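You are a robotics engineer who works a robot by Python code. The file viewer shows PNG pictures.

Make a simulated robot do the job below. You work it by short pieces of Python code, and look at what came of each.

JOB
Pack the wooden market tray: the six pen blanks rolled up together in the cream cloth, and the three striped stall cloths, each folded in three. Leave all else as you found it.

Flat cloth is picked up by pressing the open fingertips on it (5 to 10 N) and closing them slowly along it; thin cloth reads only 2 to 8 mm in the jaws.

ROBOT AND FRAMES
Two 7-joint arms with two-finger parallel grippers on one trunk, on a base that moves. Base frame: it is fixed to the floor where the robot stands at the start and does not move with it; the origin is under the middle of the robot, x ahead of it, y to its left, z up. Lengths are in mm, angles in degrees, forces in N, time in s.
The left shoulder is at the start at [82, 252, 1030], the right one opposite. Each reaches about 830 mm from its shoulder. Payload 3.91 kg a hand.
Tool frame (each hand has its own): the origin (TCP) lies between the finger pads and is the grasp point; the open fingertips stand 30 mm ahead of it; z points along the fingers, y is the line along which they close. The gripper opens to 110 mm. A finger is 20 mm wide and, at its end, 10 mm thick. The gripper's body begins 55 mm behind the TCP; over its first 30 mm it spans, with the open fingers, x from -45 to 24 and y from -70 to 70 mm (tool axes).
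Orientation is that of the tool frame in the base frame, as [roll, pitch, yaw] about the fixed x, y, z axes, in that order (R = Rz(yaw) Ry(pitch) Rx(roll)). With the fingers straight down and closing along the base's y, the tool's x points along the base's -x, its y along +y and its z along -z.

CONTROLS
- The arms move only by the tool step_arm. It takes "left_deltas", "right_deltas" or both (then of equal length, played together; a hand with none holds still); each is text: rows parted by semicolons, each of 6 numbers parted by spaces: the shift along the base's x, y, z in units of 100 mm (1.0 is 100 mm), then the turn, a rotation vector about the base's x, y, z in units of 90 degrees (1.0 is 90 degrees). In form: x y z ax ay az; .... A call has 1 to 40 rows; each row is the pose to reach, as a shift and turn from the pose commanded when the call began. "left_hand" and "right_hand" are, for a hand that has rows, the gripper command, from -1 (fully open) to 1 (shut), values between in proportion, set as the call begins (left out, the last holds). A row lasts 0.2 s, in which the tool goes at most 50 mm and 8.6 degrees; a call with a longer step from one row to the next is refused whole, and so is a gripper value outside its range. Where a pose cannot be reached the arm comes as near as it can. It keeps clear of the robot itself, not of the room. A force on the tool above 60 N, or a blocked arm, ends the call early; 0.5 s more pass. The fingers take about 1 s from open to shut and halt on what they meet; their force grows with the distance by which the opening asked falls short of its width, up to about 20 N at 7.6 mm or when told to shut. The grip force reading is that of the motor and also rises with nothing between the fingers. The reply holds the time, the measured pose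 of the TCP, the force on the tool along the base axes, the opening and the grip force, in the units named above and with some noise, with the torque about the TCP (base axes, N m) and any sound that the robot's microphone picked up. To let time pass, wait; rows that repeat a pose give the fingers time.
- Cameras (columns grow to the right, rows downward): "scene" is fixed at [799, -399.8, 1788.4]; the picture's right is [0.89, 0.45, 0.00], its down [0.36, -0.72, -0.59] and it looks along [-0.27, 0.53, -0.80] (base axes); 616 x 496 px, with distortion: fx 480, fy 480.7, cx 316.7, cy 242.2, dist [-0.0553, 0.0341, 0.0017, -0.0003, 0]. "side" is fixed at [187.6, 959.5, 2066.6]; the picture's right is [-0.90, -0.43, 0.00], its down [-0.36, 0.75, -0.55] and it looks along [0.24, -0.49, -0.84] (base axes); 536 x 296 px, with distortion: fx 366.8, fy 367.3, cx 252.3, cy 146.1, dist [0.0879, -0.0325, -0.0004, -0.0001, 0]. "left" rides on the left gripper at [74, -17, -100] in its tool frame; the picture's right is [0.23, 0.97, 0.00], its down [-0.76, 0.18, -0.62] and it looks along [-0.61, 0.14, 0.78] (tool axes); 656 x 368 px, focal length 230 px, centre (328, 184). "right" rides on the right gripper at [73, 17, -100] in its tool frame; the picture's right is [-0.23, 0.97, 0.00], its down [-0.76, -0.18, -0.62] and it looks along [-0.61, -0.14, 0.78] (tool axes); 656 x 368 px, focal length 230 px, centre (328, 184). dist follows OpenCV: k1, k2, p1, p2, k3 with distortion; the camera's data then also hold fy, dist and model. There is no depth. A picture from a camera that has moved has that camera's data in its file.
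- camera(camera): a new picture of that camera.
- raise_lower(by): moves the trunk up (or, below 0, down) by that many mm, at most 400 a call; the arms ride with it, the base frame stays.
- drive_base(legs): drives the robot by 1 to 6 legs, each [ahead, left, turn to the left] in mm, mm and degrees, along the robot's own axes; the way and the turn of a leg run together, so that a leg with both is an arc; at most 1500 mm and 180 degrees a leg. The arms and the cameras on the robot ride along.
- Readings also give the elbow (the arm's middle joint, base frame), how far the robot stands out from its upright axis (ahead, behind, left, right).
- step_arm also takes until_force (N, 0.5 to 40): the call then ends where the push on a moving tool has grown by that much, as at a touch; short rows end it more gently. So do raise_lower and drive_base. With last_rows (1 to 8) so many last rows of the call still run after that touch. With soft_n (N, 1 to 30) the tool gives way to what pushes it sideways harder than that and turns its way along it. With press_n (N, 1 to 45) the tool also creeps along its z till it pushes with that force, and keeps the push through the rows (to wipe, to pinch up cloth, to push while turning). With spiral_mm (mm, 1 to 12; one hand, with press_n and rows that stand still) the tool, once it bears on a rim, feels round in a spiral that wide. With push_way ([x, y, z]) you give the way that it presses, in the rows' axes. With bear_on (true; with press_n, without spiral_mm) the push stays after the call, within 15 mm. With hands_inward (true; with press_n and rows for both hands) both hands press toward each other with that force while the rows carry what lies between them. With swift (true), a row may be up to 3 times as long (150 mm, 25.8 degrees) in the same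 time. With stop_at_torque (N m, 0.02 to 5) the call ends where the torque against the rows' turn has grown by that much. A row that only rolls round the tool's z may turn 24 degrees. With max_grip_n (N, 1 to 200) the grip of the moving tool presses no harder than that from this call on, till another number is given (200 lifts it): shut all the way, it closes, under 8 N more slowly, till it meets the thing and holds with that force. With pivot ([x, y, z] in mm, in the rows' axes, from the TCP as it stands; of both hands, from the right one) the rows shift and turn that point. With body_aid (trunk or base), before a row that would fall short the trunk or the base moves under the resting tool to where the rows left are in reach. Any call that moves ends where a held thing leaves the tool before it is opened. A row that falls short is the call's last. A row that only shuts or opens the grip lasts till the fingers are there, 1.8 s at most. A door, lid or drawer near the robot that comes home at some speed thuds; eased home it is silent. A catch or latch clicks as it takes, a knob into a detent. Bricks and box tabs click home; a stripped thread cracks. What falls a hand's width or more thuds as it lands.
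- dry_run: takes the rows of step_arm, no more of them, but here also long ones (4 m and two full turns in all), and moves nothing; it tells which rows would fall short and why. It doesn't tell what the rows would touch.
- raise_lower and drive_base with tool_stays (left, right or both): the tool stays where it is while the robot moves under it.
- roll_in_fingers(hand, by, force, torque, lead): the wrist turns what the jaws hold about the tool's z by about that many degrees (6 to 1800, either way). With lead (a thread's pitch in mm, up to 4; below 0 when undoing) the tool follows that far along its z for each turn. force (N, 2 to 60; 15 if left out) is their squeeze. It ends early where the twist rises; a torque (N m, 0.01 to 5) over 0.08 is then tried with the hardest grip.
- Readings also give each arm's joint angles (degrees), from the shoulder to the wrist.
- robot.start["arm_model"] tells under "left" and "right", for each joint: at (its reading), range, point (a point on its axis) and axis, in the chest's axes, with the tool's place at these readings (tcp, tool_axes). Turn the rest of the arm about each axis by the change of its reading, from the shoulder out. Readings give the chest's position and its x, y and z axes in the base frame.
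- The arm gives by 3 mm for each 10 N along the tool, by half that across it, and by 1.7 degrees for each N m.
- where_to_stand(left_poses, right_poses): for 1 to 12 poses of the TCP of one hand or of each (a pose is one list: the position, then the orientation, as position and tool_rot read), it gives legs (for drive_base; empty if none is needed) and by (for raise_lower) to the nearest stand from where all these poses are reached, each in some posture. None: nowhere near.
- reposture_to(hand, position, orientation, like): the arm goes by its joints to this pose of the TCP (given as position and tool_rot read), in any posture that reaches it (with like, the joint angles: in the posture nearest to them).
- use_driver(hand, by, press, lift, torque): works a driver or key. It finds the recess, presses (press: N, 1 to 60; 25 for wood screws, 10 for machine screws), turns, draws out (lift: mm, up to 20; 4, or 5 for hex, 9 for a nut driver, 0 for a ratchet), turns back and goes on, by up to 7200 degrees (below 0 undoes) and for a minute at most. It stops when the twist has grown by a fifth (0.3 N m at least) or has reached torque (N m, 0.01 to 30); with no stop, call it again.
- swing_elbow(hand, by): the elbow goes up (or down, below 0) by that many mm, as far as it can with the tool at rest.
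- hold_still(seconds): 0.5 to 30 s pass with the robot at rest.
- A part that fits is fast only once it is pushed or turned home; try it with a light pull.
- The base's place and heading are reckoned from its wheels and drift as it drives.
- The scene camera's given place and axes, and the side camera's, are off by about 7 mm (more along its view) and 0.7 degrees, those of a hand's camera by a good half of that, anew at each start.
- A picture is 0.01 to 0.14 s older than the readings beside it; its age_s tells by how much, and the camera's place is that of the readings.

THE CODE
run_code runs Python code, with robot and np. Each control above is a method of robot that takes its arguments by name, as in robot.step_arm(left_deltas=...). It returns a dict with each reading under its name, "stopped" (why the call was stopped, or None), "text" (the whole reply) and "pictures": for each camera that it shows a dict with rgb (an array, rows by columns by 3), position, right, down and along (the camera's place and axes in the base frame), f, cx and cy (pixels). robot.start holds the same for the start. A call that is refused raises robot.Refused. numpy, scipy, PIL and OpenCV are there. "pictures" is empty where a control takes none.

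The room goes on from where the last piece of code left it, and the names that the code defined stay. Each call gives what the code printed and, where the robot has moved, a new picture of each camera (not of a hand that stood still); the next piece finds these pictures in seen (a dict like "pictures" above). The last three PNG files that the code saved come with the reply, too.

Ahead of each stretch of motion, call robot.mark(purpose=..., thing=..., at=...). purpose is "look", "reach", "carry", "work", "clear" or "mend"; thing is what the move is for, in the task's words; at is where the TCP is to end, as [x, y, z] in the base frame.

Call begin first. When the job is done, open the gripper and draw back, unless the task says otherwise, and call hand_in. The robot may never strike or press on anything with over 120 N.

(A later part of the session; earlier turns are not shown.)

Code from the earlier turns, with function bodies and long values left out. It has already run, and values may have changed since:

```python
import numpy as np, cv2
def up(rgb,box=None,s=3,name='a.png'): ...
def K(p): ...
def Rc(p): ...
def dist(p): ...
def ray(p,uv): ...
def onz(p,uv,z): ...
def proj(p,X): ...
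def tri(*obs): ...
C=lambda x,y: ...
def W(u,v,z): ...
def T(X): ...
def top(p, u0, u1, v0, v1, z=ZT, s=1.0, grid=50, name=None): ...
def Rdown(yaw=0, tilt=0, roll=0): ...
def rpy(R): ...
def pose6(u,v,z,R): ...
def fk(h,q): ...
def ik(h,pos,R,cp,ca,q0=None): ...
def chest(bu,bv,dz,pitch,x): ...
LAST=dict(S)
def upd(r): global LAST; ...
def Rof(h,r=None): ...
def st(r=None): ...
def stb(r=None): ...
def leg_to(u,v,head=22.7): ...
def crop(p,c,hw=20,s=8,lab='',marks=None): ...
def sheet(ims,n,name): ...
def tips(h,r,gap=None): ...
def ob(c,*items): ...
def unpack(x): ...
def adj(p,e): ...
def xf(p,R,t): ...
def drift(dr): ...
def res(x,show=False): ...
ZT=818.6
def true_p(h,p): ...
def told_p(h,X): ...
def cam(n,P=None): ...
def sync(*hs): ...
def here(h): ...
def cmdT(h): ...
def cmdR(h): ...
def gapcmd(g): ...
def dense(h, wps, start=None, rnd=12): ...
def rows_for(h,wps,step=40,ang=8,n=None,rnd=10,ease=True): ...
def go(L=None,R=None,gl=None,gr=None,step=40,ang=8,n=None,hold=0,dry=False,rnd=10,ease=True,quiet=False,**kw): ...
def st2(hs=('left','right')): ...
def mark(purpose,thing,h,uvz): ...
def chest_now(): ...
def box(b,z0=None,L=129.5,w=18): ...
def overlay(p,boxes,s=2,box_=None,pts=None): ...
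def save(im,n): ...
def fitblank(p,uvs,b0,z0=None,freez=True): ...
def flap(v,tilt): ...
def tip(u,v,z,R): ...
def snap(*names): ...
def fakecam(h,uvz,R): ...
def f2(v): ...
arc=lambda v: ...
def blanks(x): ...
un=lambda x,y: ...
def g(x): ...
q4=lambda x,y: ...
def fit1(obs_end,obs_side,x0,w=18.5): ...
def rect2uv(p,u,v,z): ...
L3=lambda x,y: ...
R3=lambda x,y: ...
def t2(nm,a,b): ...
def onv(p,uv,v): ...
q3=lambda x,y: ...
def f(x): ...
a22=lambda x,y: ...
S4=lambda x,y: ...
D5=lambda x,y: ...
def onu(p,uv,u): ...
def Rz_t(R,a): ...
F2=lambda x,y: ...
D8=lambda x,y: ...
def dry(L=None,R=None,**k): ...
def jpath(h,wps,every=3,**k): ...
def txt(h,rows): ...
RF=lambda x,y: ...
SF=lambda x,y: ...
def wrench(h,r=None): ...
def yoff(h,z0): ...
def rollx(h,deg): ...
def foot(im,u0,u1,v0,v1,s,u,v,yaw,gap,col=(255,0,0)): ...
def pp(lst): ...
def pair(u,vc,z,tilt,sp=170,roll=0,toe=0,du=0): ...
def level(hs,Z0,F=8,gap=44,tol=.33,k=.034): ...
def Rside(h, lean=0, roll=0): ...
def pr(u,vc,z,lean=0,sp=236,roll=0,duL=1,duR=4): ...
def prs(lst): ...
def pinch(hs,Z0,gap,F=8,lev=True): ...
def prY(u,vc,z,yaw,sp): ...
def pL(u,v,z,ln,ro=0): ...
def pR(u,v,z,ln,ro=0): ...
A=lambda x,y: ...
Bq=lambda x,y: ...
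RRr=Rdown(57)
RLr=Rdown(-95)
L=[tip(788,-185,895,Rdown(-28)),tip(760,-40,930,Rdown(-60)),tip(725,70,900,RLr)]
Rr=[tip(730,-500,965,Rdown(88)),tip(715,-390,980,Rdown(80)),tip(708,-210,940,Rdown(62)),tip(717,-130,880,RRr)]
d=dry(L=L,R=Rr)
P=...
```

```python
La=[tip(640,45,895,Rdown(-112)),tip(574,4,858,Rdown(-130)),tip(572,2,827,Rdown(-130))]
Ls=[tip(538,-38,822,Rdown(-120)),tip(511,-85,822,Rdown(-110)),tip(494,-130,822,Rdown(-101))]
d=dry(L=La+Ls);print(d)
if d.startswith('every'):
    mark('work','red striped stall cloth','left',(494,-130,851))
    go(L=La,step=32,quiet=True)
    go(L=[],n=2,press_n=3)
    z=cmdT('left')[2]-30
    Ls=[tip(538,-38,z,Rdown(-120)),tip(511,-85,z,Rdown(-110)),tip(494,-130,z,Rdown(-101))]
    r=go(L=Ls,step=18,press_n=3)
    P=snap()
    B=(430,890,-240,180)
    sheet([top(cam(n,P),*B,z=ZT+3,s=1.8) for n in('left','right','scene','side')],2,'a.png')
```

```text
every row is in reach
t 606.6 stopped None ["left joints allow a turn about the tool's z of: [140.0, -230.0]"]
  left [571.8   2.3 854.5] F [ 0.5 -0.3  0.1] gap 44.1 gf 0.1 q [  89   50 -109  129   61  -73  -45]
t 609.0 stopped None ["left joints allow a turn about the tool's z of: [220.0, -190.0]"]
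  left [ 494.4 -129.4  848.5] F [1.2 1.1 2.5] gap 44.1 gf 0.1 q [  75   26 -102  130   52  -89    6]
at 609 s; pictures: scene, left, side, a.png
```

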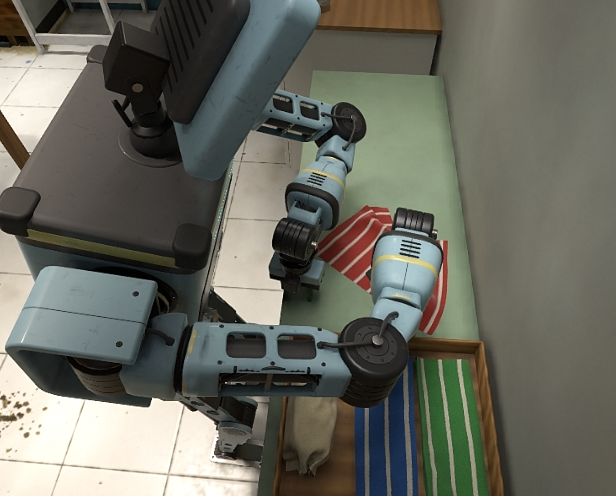

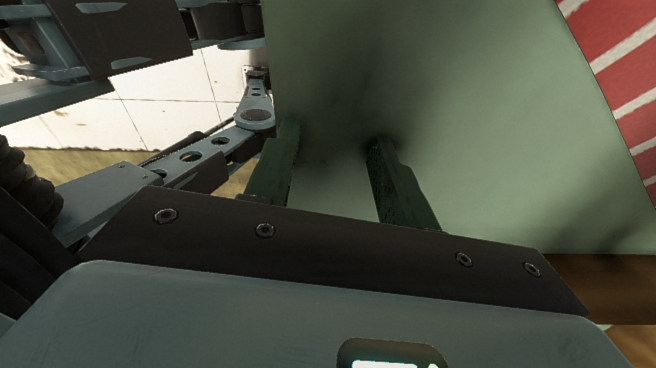

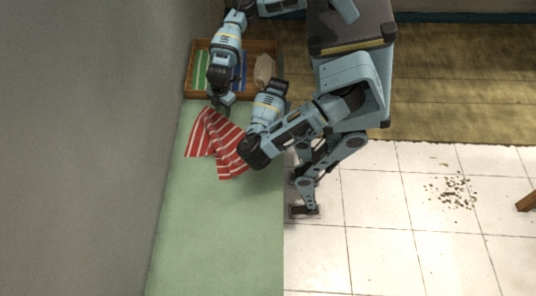

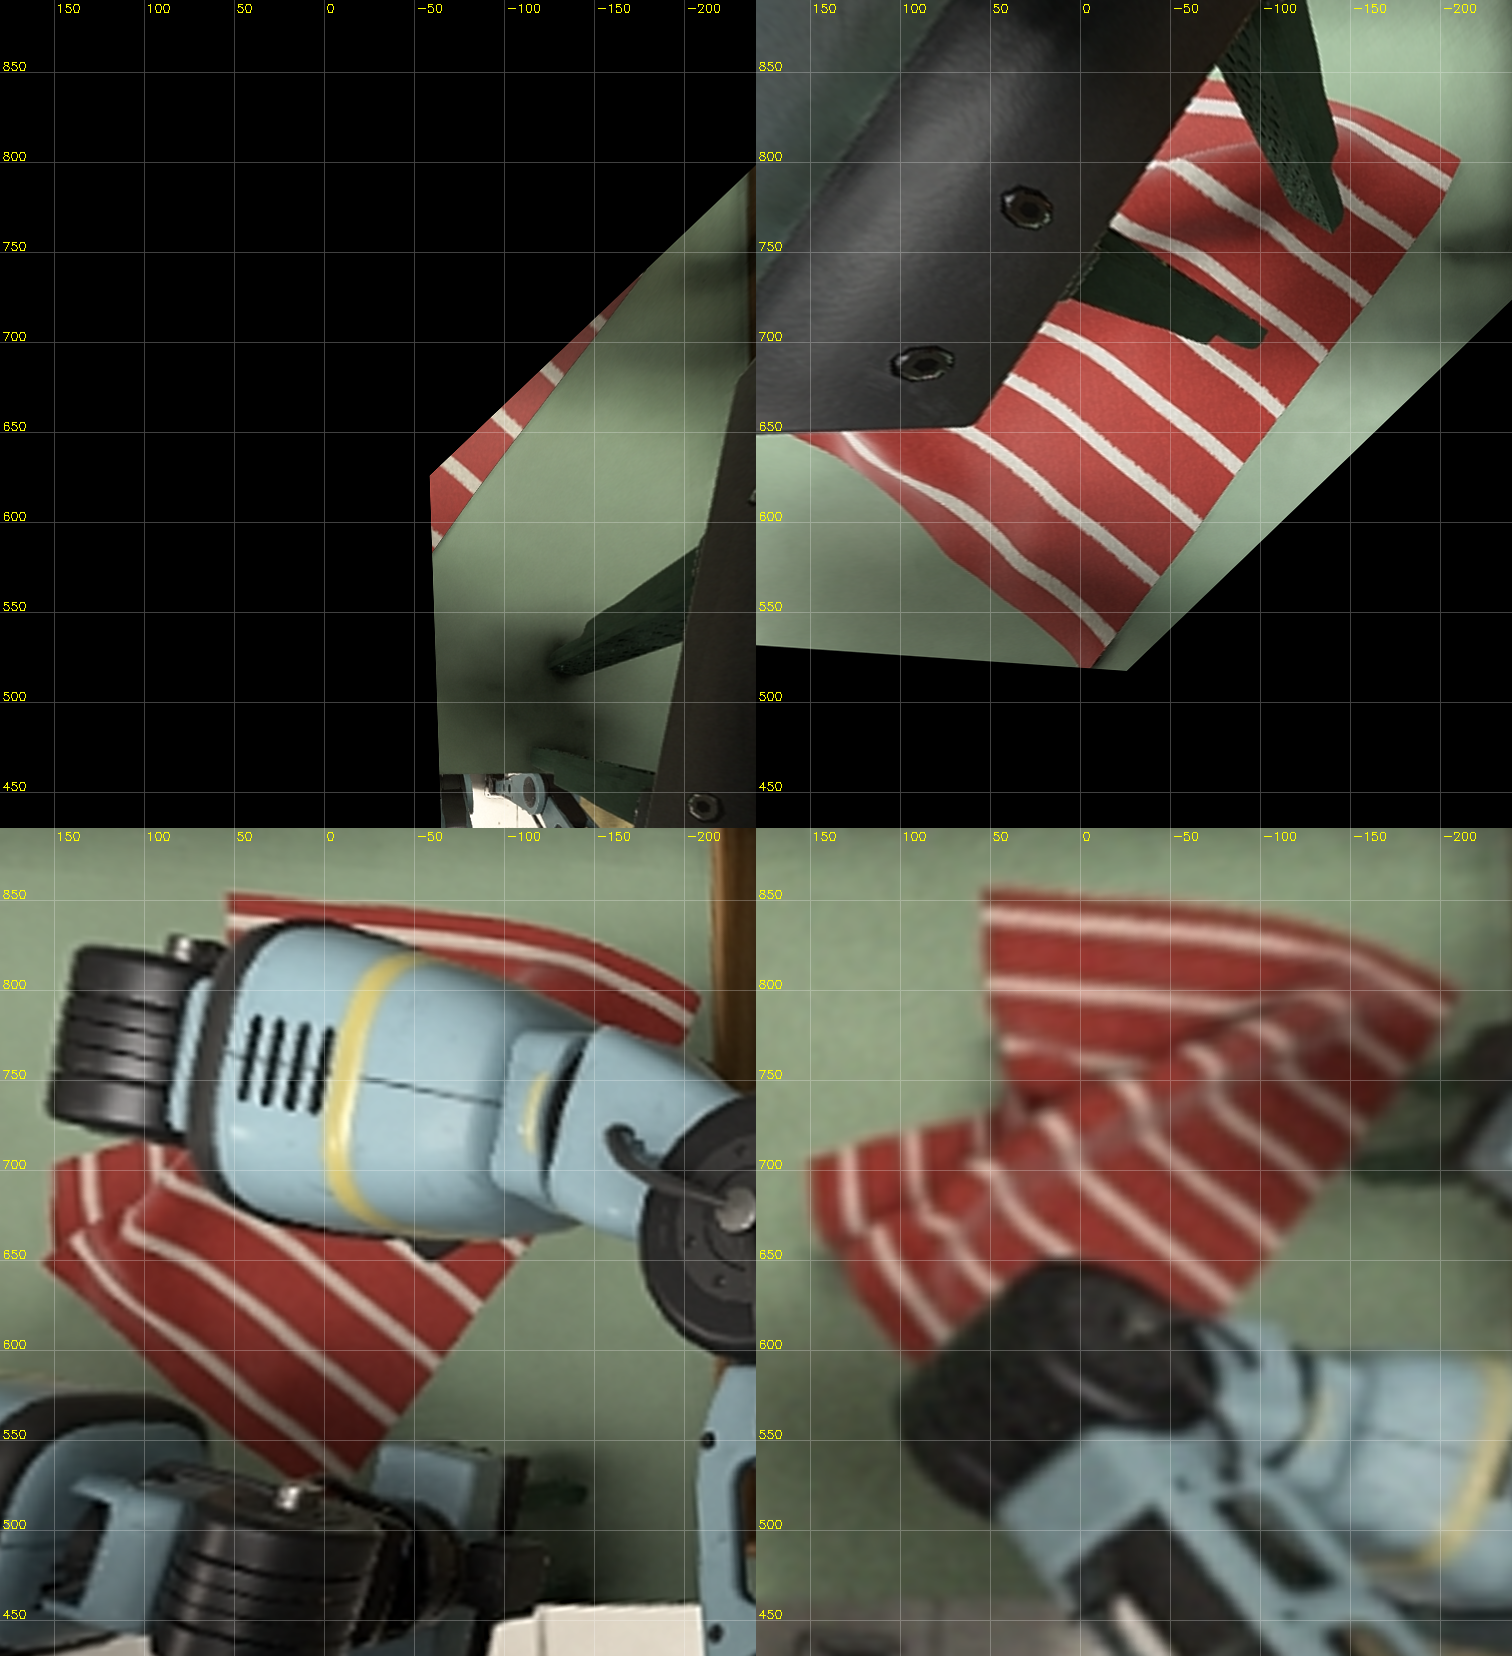

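```python
mark('mend','red striped stall cloth','left',(575,4,850))
La=[tip(500,-120,842,Rdown(-103)),tip(560,-15,856,Rdown(-126)),tip(575,4,845,Rdown(-130)),tip(575,4,823,Rdown(-130))]
sync('left')
go(L=La,step=32,quiet=True)
r=go(L=[],n=3,press_n=5)
if LAST['left_wrist_force'][2]>3:
    z=cmdT('left')[2]-30
    Ls=[tip(540,-36,z,Rdown(-120)),tip(513,-83,z,Rdown(-110)),tip(496,-128,z,Rdown(-101))]
    mark('work','red striped stall cloth','left',(496,-128,851))
    r=go(L=Ls,step=16,press_n=5)
    P=snap()
    B=(430,890,-240,180)
    sheet([top(cam(n,P),*B,z=ZT+3,s=1.8) for n in('left','right','scene','side')],2,'a.png')
```

```text
t 611.7 stopped None ["left joints allow a turn about the tool's z of: [140.0, -250.0]"]
  left [574.3   3.7 850.1] F [0.5 0.3 6. ] gap 44.1 gf 0.3 q [  84   51 -105  128   60  -75  -47]
t 614.4 stopped None ["left joints allow a turn about the tool's z of: [210.0, -190.0]"]
  left [ 496.  -127.8  849.8] F [0.3 0.3 3. ] gap 44.1 gf 0.0 q [ 72  26 -99 130  52 -92   4]
at 614 s; pictures: scene, side, a.png
```

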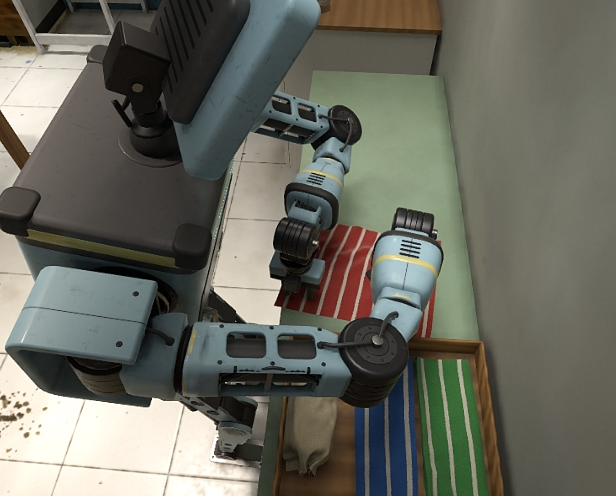

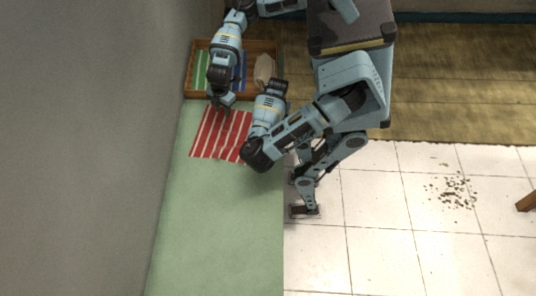

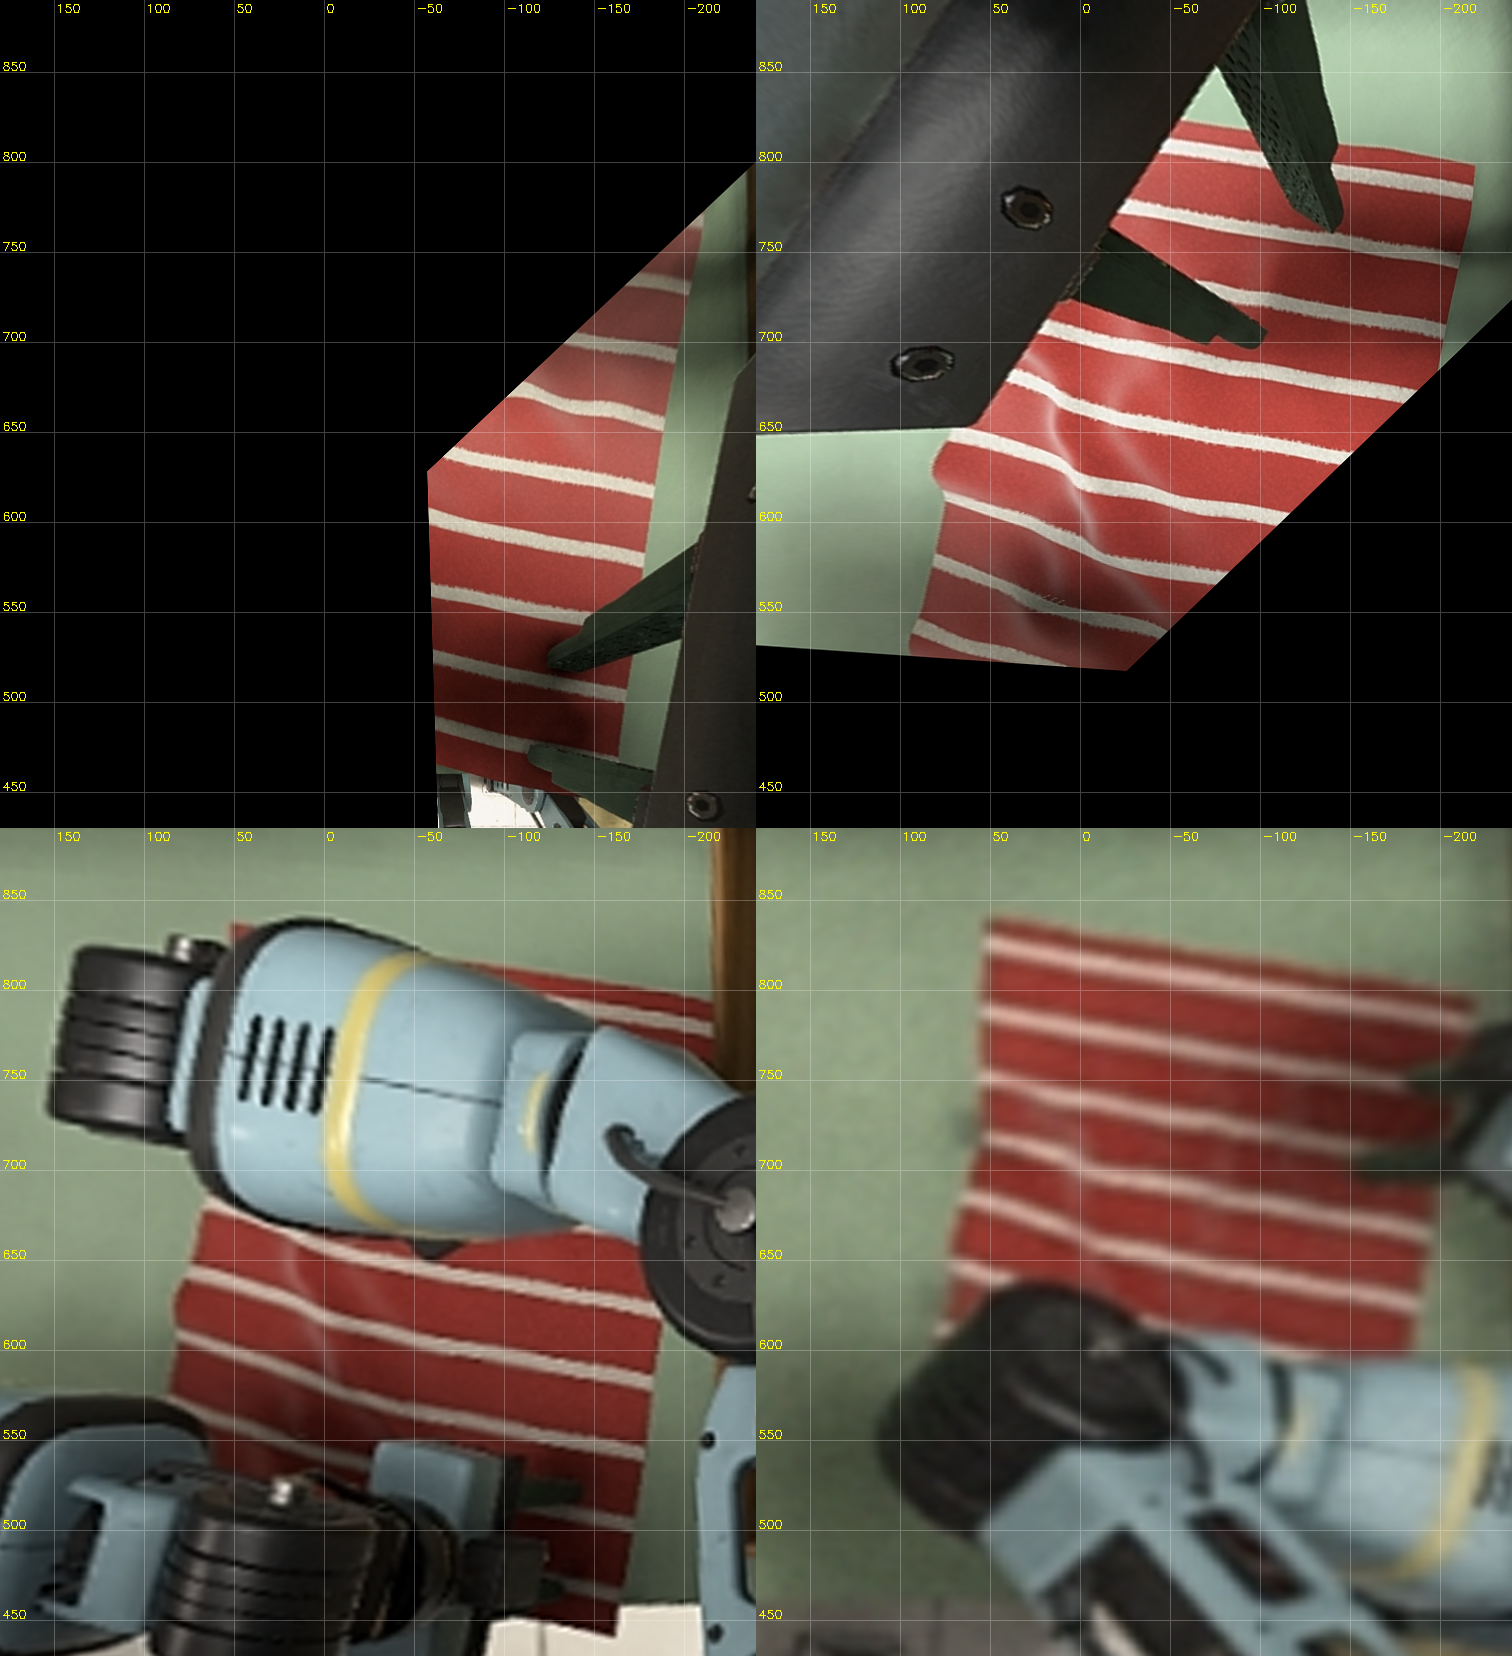

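```python
RLr=Rdown(-99);RRr=Rdown(81)
sync('left')
L=[tip(498,-126,850,Rdown(-101)),tip(620,-10,885,RLr),tip(730,42,862,RLr)]
Rr=[tip(689,-183,862,RRr)]
d=dry(L=L,R=Rr);print(d)
if d.startswith('every'):
    mark('reach','red striped stall cloth','left',(730,42,892))
    r=go(L=L,R=Rr,step=36)
    P=snap()
    B=(620,860,-240,100)
    a=foot(top(cam('left',P),*B,z=ZT+2,s=2.7,grid=25),*B,2.7,730,42,-99,44)
    b=foot(top(cam('right',P),*B,z=ZT+2,s=2.7,grid=25),*B,2.7,689,-183,81,44)
    sheet([a,b],2,'a.png')
```

```text
every row is in reach
t 616.9 stopped None ["left joints allow a turn about the tool's z of: [130.0, -220.0]", "right joints allow a turn about the tool's z of: [170.0, -170.0]"]
  left [730.4  41.5 890.3] F [ 0.2 -0.7  0.1] gap 44.1 gf 0.1 q [ 85  46 -87 100  74 -81 -44]
  right [ 689.6 -184.1  888.7] F [0.  0.5 0.1] gap 44.1 gf 0.1 q [  95    9 -104   91   79  -75    4]
at 617 s; pictures: scene, right, left, side, a.png
```

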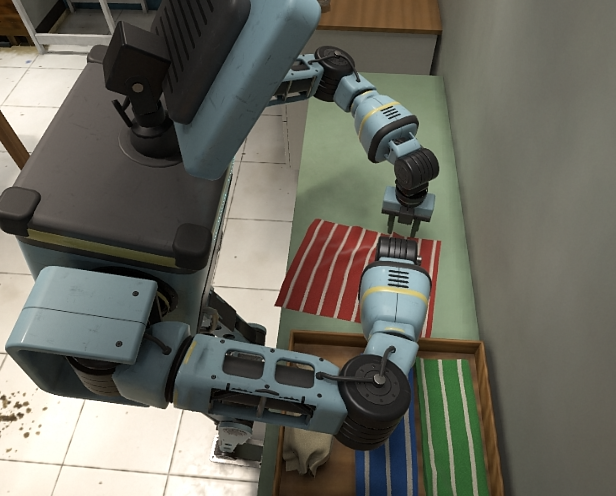

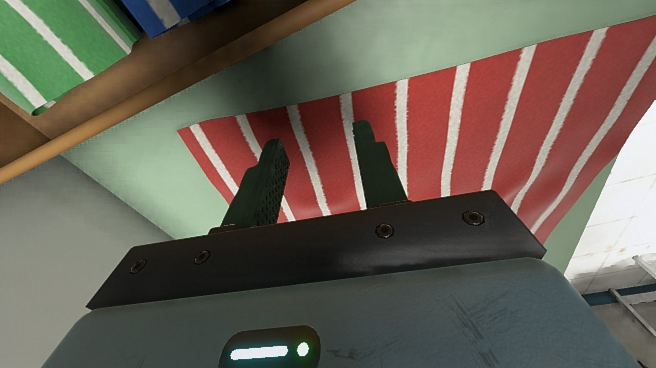

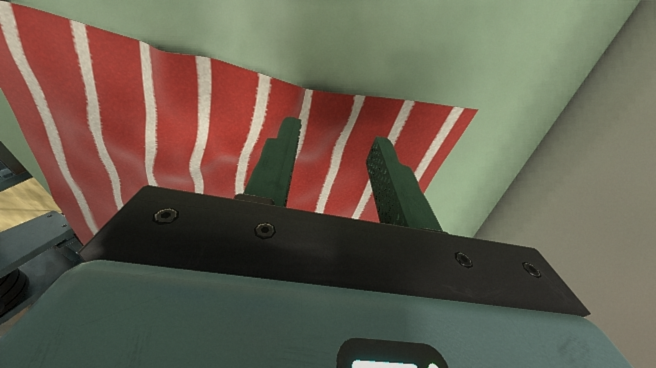

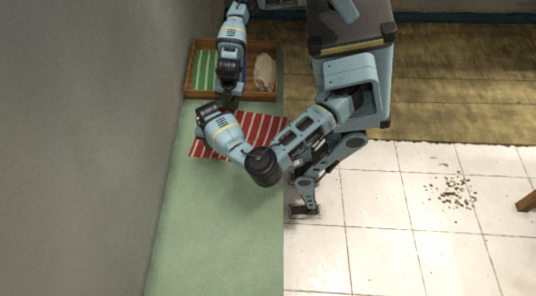

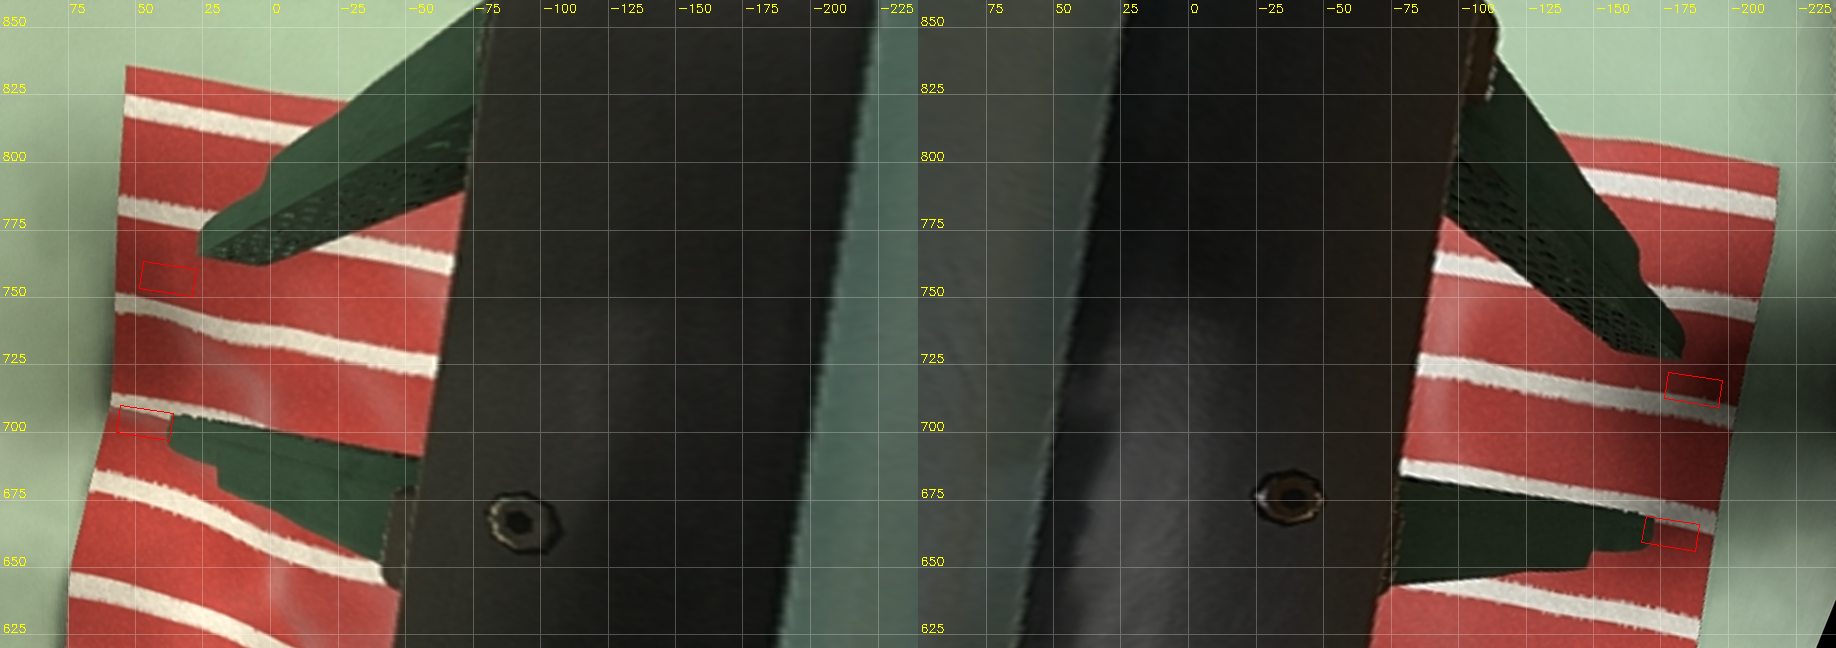

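```python
Z0={h:wrench(h) for h in('left','right')}
mark('reach','red striped stall cloth','left',(727,44,851))
go(L=[tip(727,44,845,RLr),tip(727,44,823,RLr)],R=[tip(689,-182,845,RRr),tip(689,-182,825,RRr)],step=25,quiet=True)
def level(hs,Z0,F=8,gap=44,tol=.33,k=.028):
    w={}
    for h in hs:
        y=yoff(h,Z0[h]);print(' ',h,'load offset',round(y[0],1),'F',y[2].round(1))
        w[h]=rollx(h,float(np.clip(-k*y[0],-.55,.55))) if abs(y[0])>tol*(gap/2+5) else []
    if any(w.values()):
        go(L=w.get('left'),R=w.get('right'),n=2,press_n=F,quiet=True)
        for h in hs: print('  after',h,round(yoff(h,Z0[h])[0],1))
r=pinch(('left','right'),Z0,44)
P=snap('left','right')
sheet([cv2.resize(P[h]['rgb'][40:220,130:530],None,fx=2.3,fy=2.3,interpolation=cv2.INTER_CUBIC) for h in('left','right')],2,'b.png')
```

```text
t 618.5 stopped None ["left joints allow a turn about the tool's z of: [130.0, -250.0]", "right joints allow a turn about the tool's z of: [210.0, -170.0]"]
  left [726.6  43.4 850.7] F [-0.6  0.9  9.7] gap 44.1 gf 0.1 q [ 81  45 -88  98  70 -77 -45]
  right [ 688.9 -182.5  852.6] F [ 1.  -0.8  9.4] gap 44.1 gf 0.0 q [  91    8 -106   87   76  -73    3]
  left load offset 6.6 F [ 1.5 -1.1 -9.6]
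  right load offset 4.3 F [ 1.3 -1.2 -9.3]
 gaps [7.3, 7.8] 620.6
t 622.1 stopped None ["left joints allow a turn about the tool's z of: [130.0, -250.0]", "right joints allow a turn about the tool's z of: [210.0, -170.0]"]
  left [726.7  43.7 851. ] F [ 0.3 -0.3  1.7] gap 2.1 gf 15.9 q [ 81  45 -88  98  70 -77 -45]
  right [ 688.8 -182.9  852.7] F [-0.3  0.4  2.2] gap 2.1 gf 14.9 q [  91    8 -105   88   76  -72    2]
at 622 s; pictures: scene, right, left, side, b.png
```

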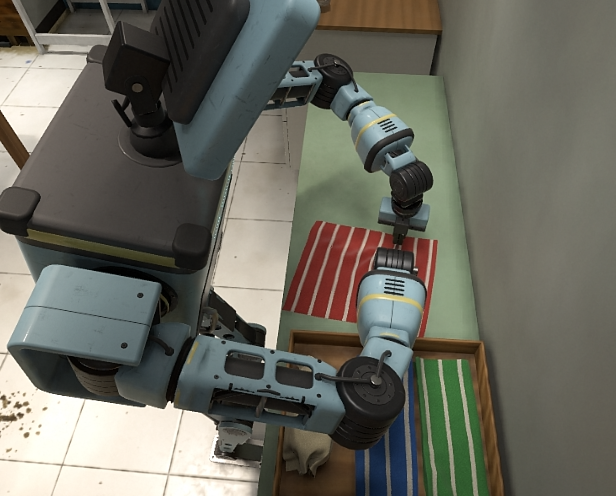

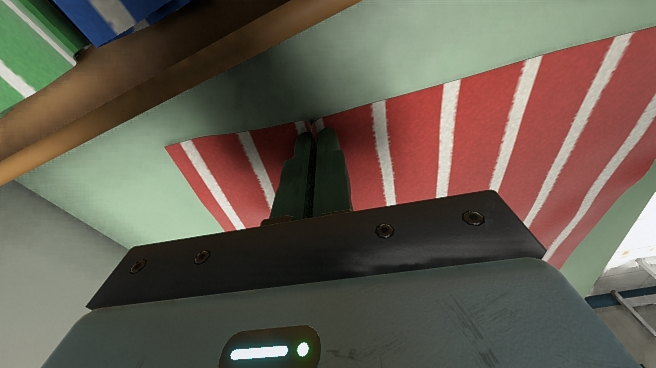

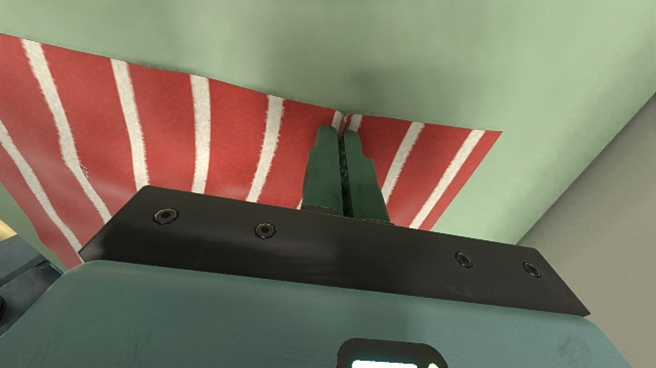

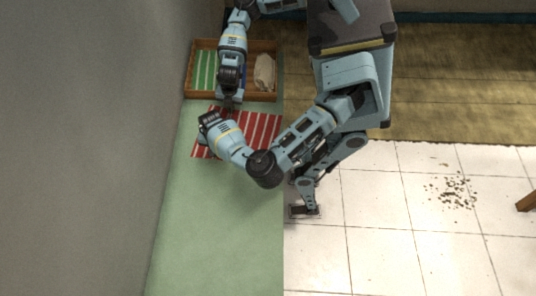

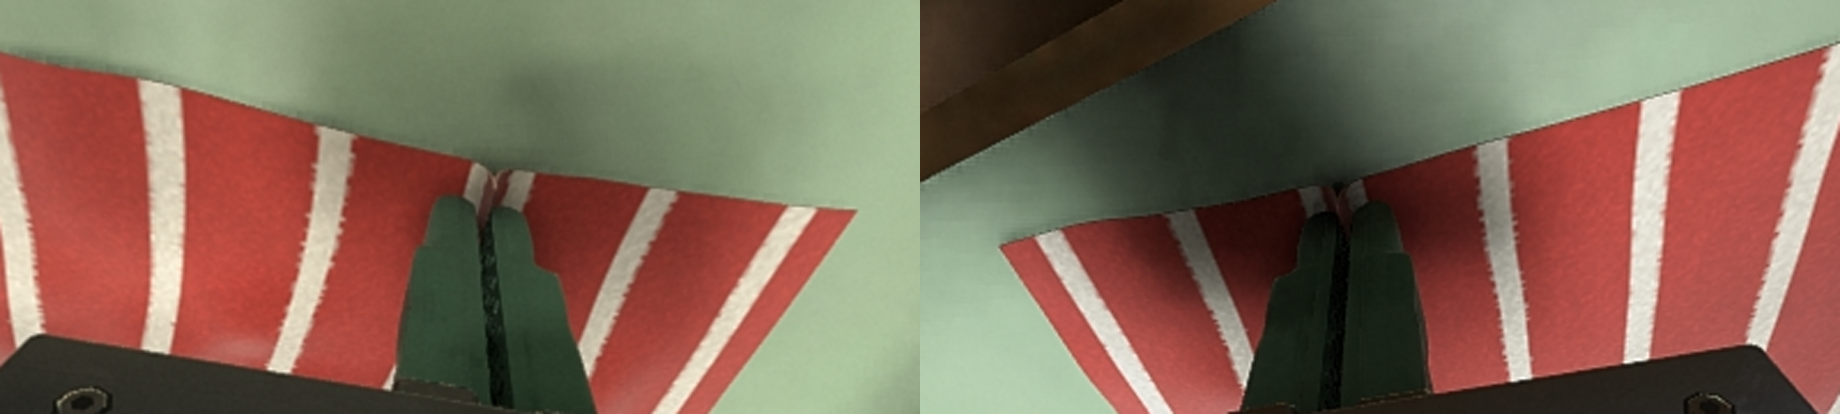

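```python
SP=234
w=[prY(705,-68,875,-9,231),prY(690,-72,1020,-5,233),pr(705,-140,1125,0,SP),pr(760,-330,1132,0,SP),pr(778,-407,1112,0,SP),pr(778,-407,1088,0,SP)]
L=[x[0] for x in w];Rr=[x[1] for x in w]
r1=[(770,-407,1059,0,SP),(732,-407,1052,0,SP),(682,-407,1037,-2,SP),(653,-407,1007,-4,SP),(608,-407,944,-8,SP)]
r2=[(613,-407,930,-10,SP),(660,-407,925,-14,SP),(690,-407,913,-16,SP,2),(715,-407,889,-17,SP,3),(729,-407,861,-17,SP,4)]
k=prs(r1+r2)
d=dry(L=L+k['L'],R=Rr+k['R'],step=40,ang=10);print(d)
if d.startswith('every'):
    mark('carry','red striped stall cloth','left',(779,-290,1118))
    r=go(L=L,R=Rr,step=32,hold=1)
    P=snap()
    sheet([cv2.resize(P[h]['rgb'][0:170,230:430],None,fx=4,fy=4,interpolation=cv2.INTER_CUBIC) for h in('left','right')],2,'a.png')
    up(P['scene']['rgb'],(330,280,530,496),4,'b.png')
```

```text
every row is in reach
t 626.8 stopped None ["left joints allow a turn about the tool's z of: [140.0, -200.0]", "right joints allow a turn about the tool's z of: [220.0, -120.0]"]
  left [ 778.7 -289.3 1114.3] F [ 0.5 -0.2 -0.1] gap 2.1 gf 16.3 q [112  -9 -85  55  94 -97 -26]
  right [ 782.7 -524.4 1115.1] F [0.  0.3 0.1] gap 2.1 gf 15.5 q [112  52 -87  91  94 -98 -50]
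at 627 s; pictures: scene, right, left, side, a.png, b.png
```

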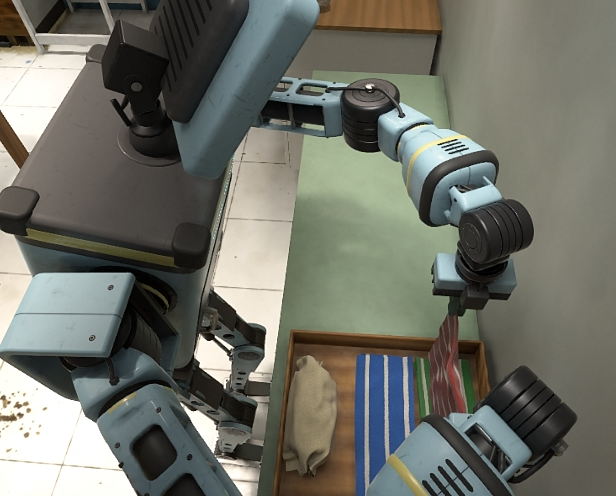

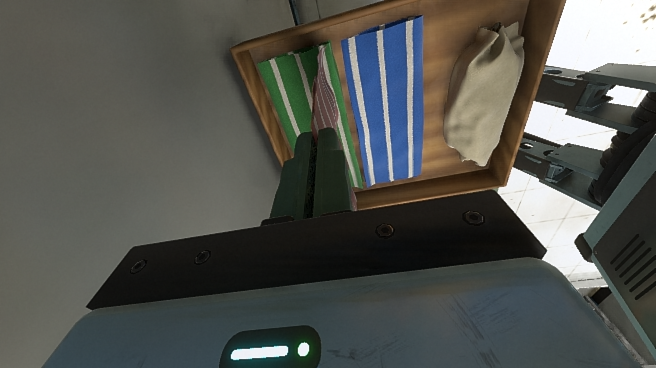

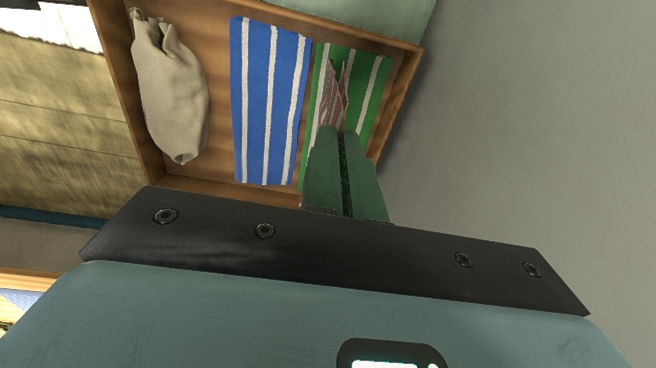

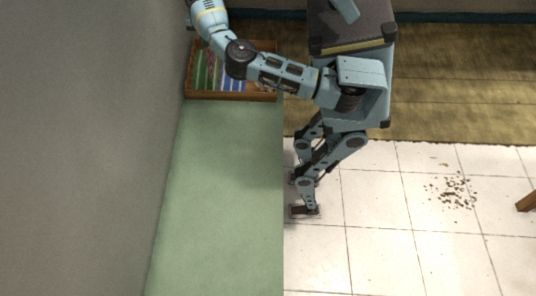

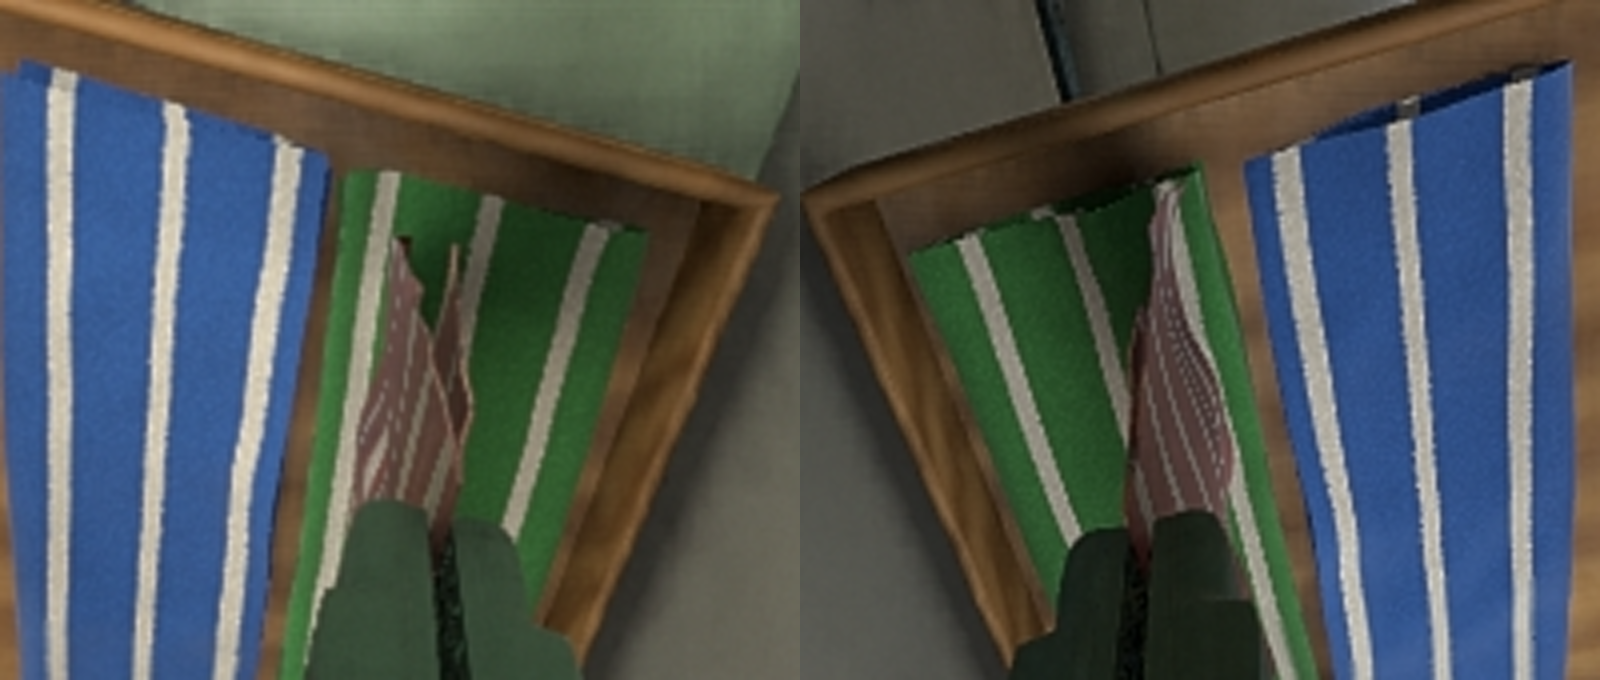

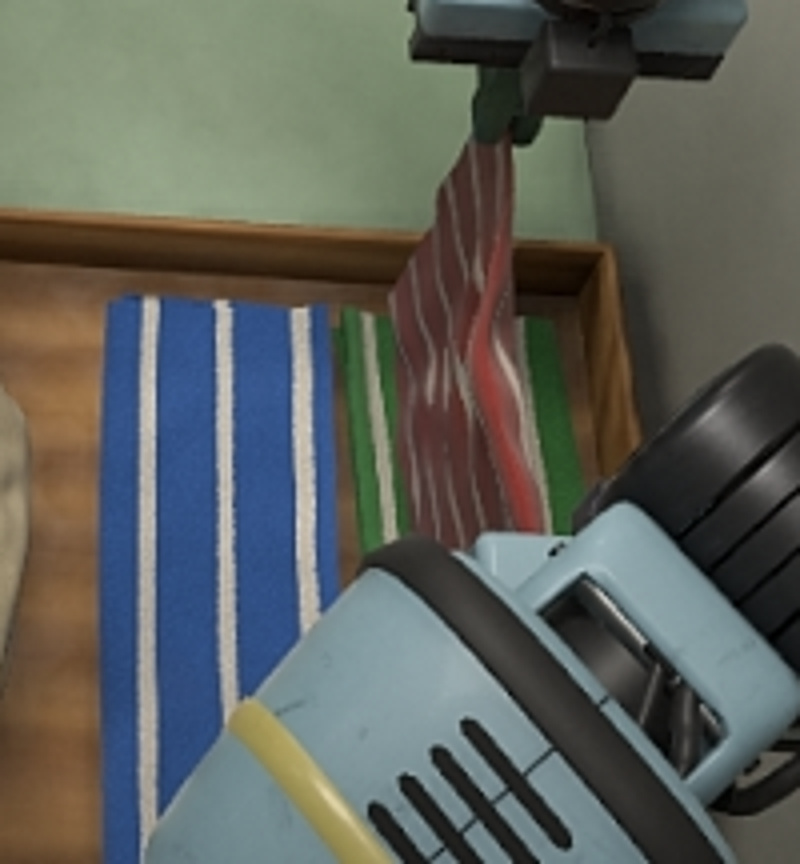

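```python
r1=[(770,-406,1061,0,SP),(730,-406,1054,0,SP),(677,-406,1038,-2,SP),(650,-406,1008,-4,SP),(607,-406,945,-8,SP)]
mark('work','red striped stall cloth','left',(612,-289,975))
r=go(**prs(r1),step=19,rnd=5)
P=snap()
B=(570,810,-570,-240)
sheet([top(cam(n,P),*B,z=840,s=2,grid=25) for n in('left','right','scene')],3,'a.png')
sheet([cv2.resize(P[h]['rgb'][20:220,130:530],None,fx=2.3,fy=2.3,interpolation=cv2.INTER_CUBIC) for h in('left','right')],2,'b.png')
```

```text
t 630.5 stopped None ["left joints allow a turn about the tool's z of: [170.0, -170.0]", "right joints allow a turn about the tool's z of: [200.0, -130.0]"]
  left [ 611.2 -287.9  971. ] F [ 1.  -0.3 -0.3] gap 2.1 gf 16.0 q [ 98   0 -94  93  91 -86   3]
  right [ 615.2 -523.6  971.3] F [0.  0.3 0.2] gap 2.1 gf 14.5 q [ 97  71 -94 124  88 -86 -36]
at 631 s; pictures: scene, right, left, side, a.png, b.png
```

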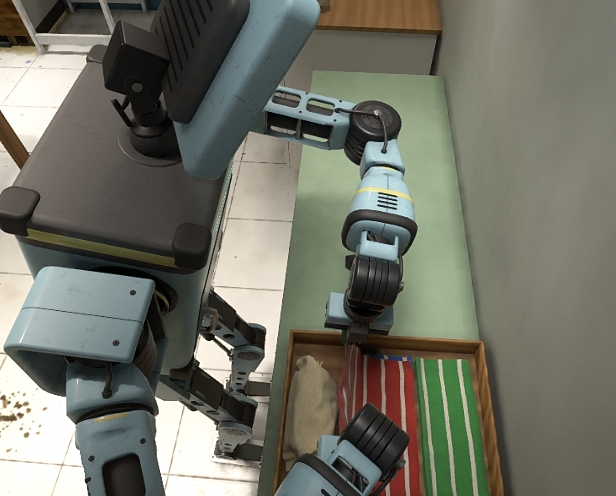

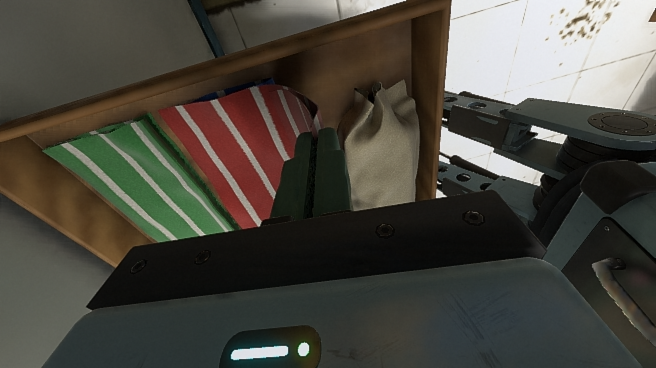

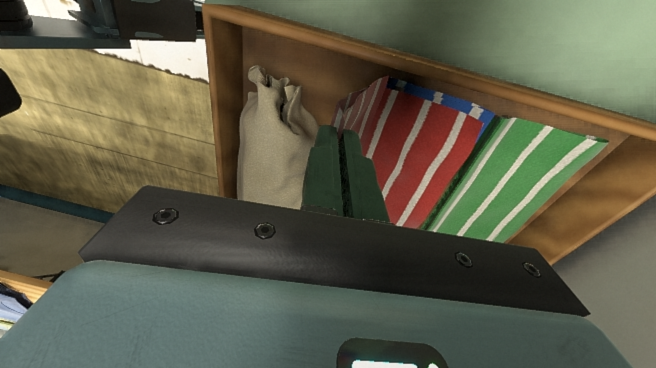

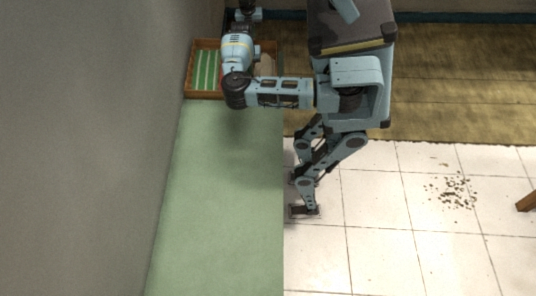

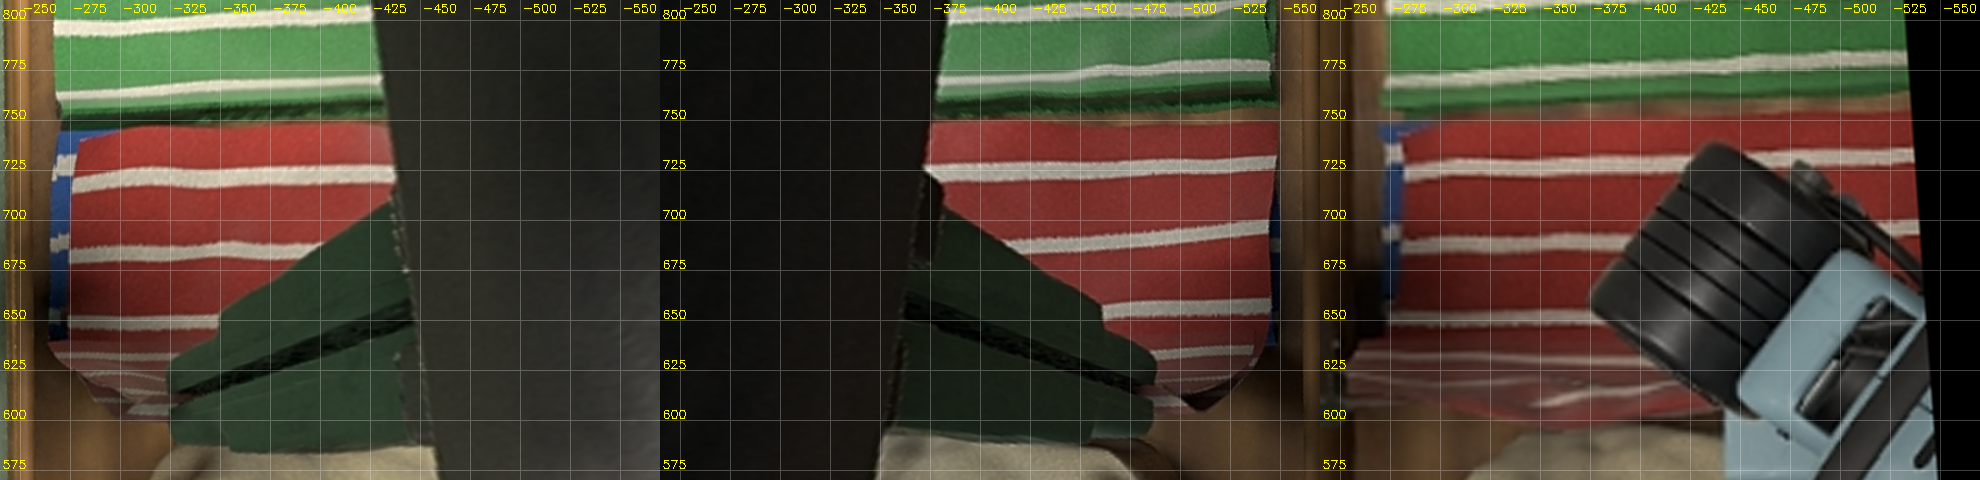

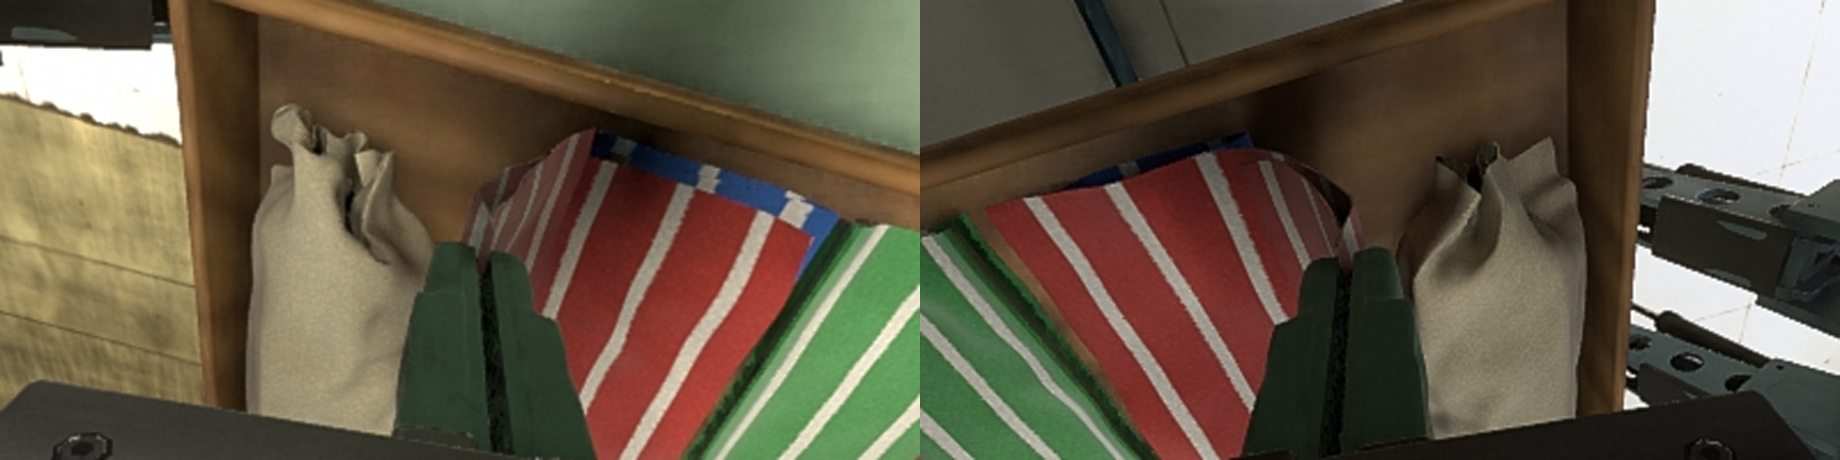

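```python
r2=[(612,-407,931,-10,SP),(660,-408,925,-14,SP),(690,-409,913,-16,SP,2),(715,-410,889,-17,SP,3),(730,-410,861,-17,SP,4)]
d=dry(**prs(r2));print(d)
if d.startswith('every'):
    mark('work','red striped stall cloth','left',(740,-291,890))
    r=go(**prs(r2),step=18,rnd=5)
    P=snap()
    B=(570,810,-570,-240)
    sheet([top(cam(n,P),*B,z=847,s=2,grid=25) for n in('left','right','scene')],3,'a.png')
    sheet([cv2.resize(P[h]['rgb'][20:220,130:530],None,fx=2.3,fy=2.3,interpolation=cv2.INTER_CUBIC) for h in('left','right')],2,'b.png')
```

```text
every row is in reach
t 633.3 stopped None ["left joints allow a turn about the tool's z of: [130.0, -210.0]", "right joints allow a turn about the tool's z of: [230.0, -110.0]"]
  left [ 738.9 -290.3  886.2] F [ 0.6 -0.2  0.1] gap 2.1 gf 15.4 q [ 89 -11 -93  44  95 -85 -35]
  right [ 743.4 -529.2  886.3] F [ 0.1  0.3 -0.1] gap 2.1 gf 15.0 q [ 91  48 -97  80  96 -84 -58]
at 633 s; pictures: scene, right, left, side, a.png, b.png
```

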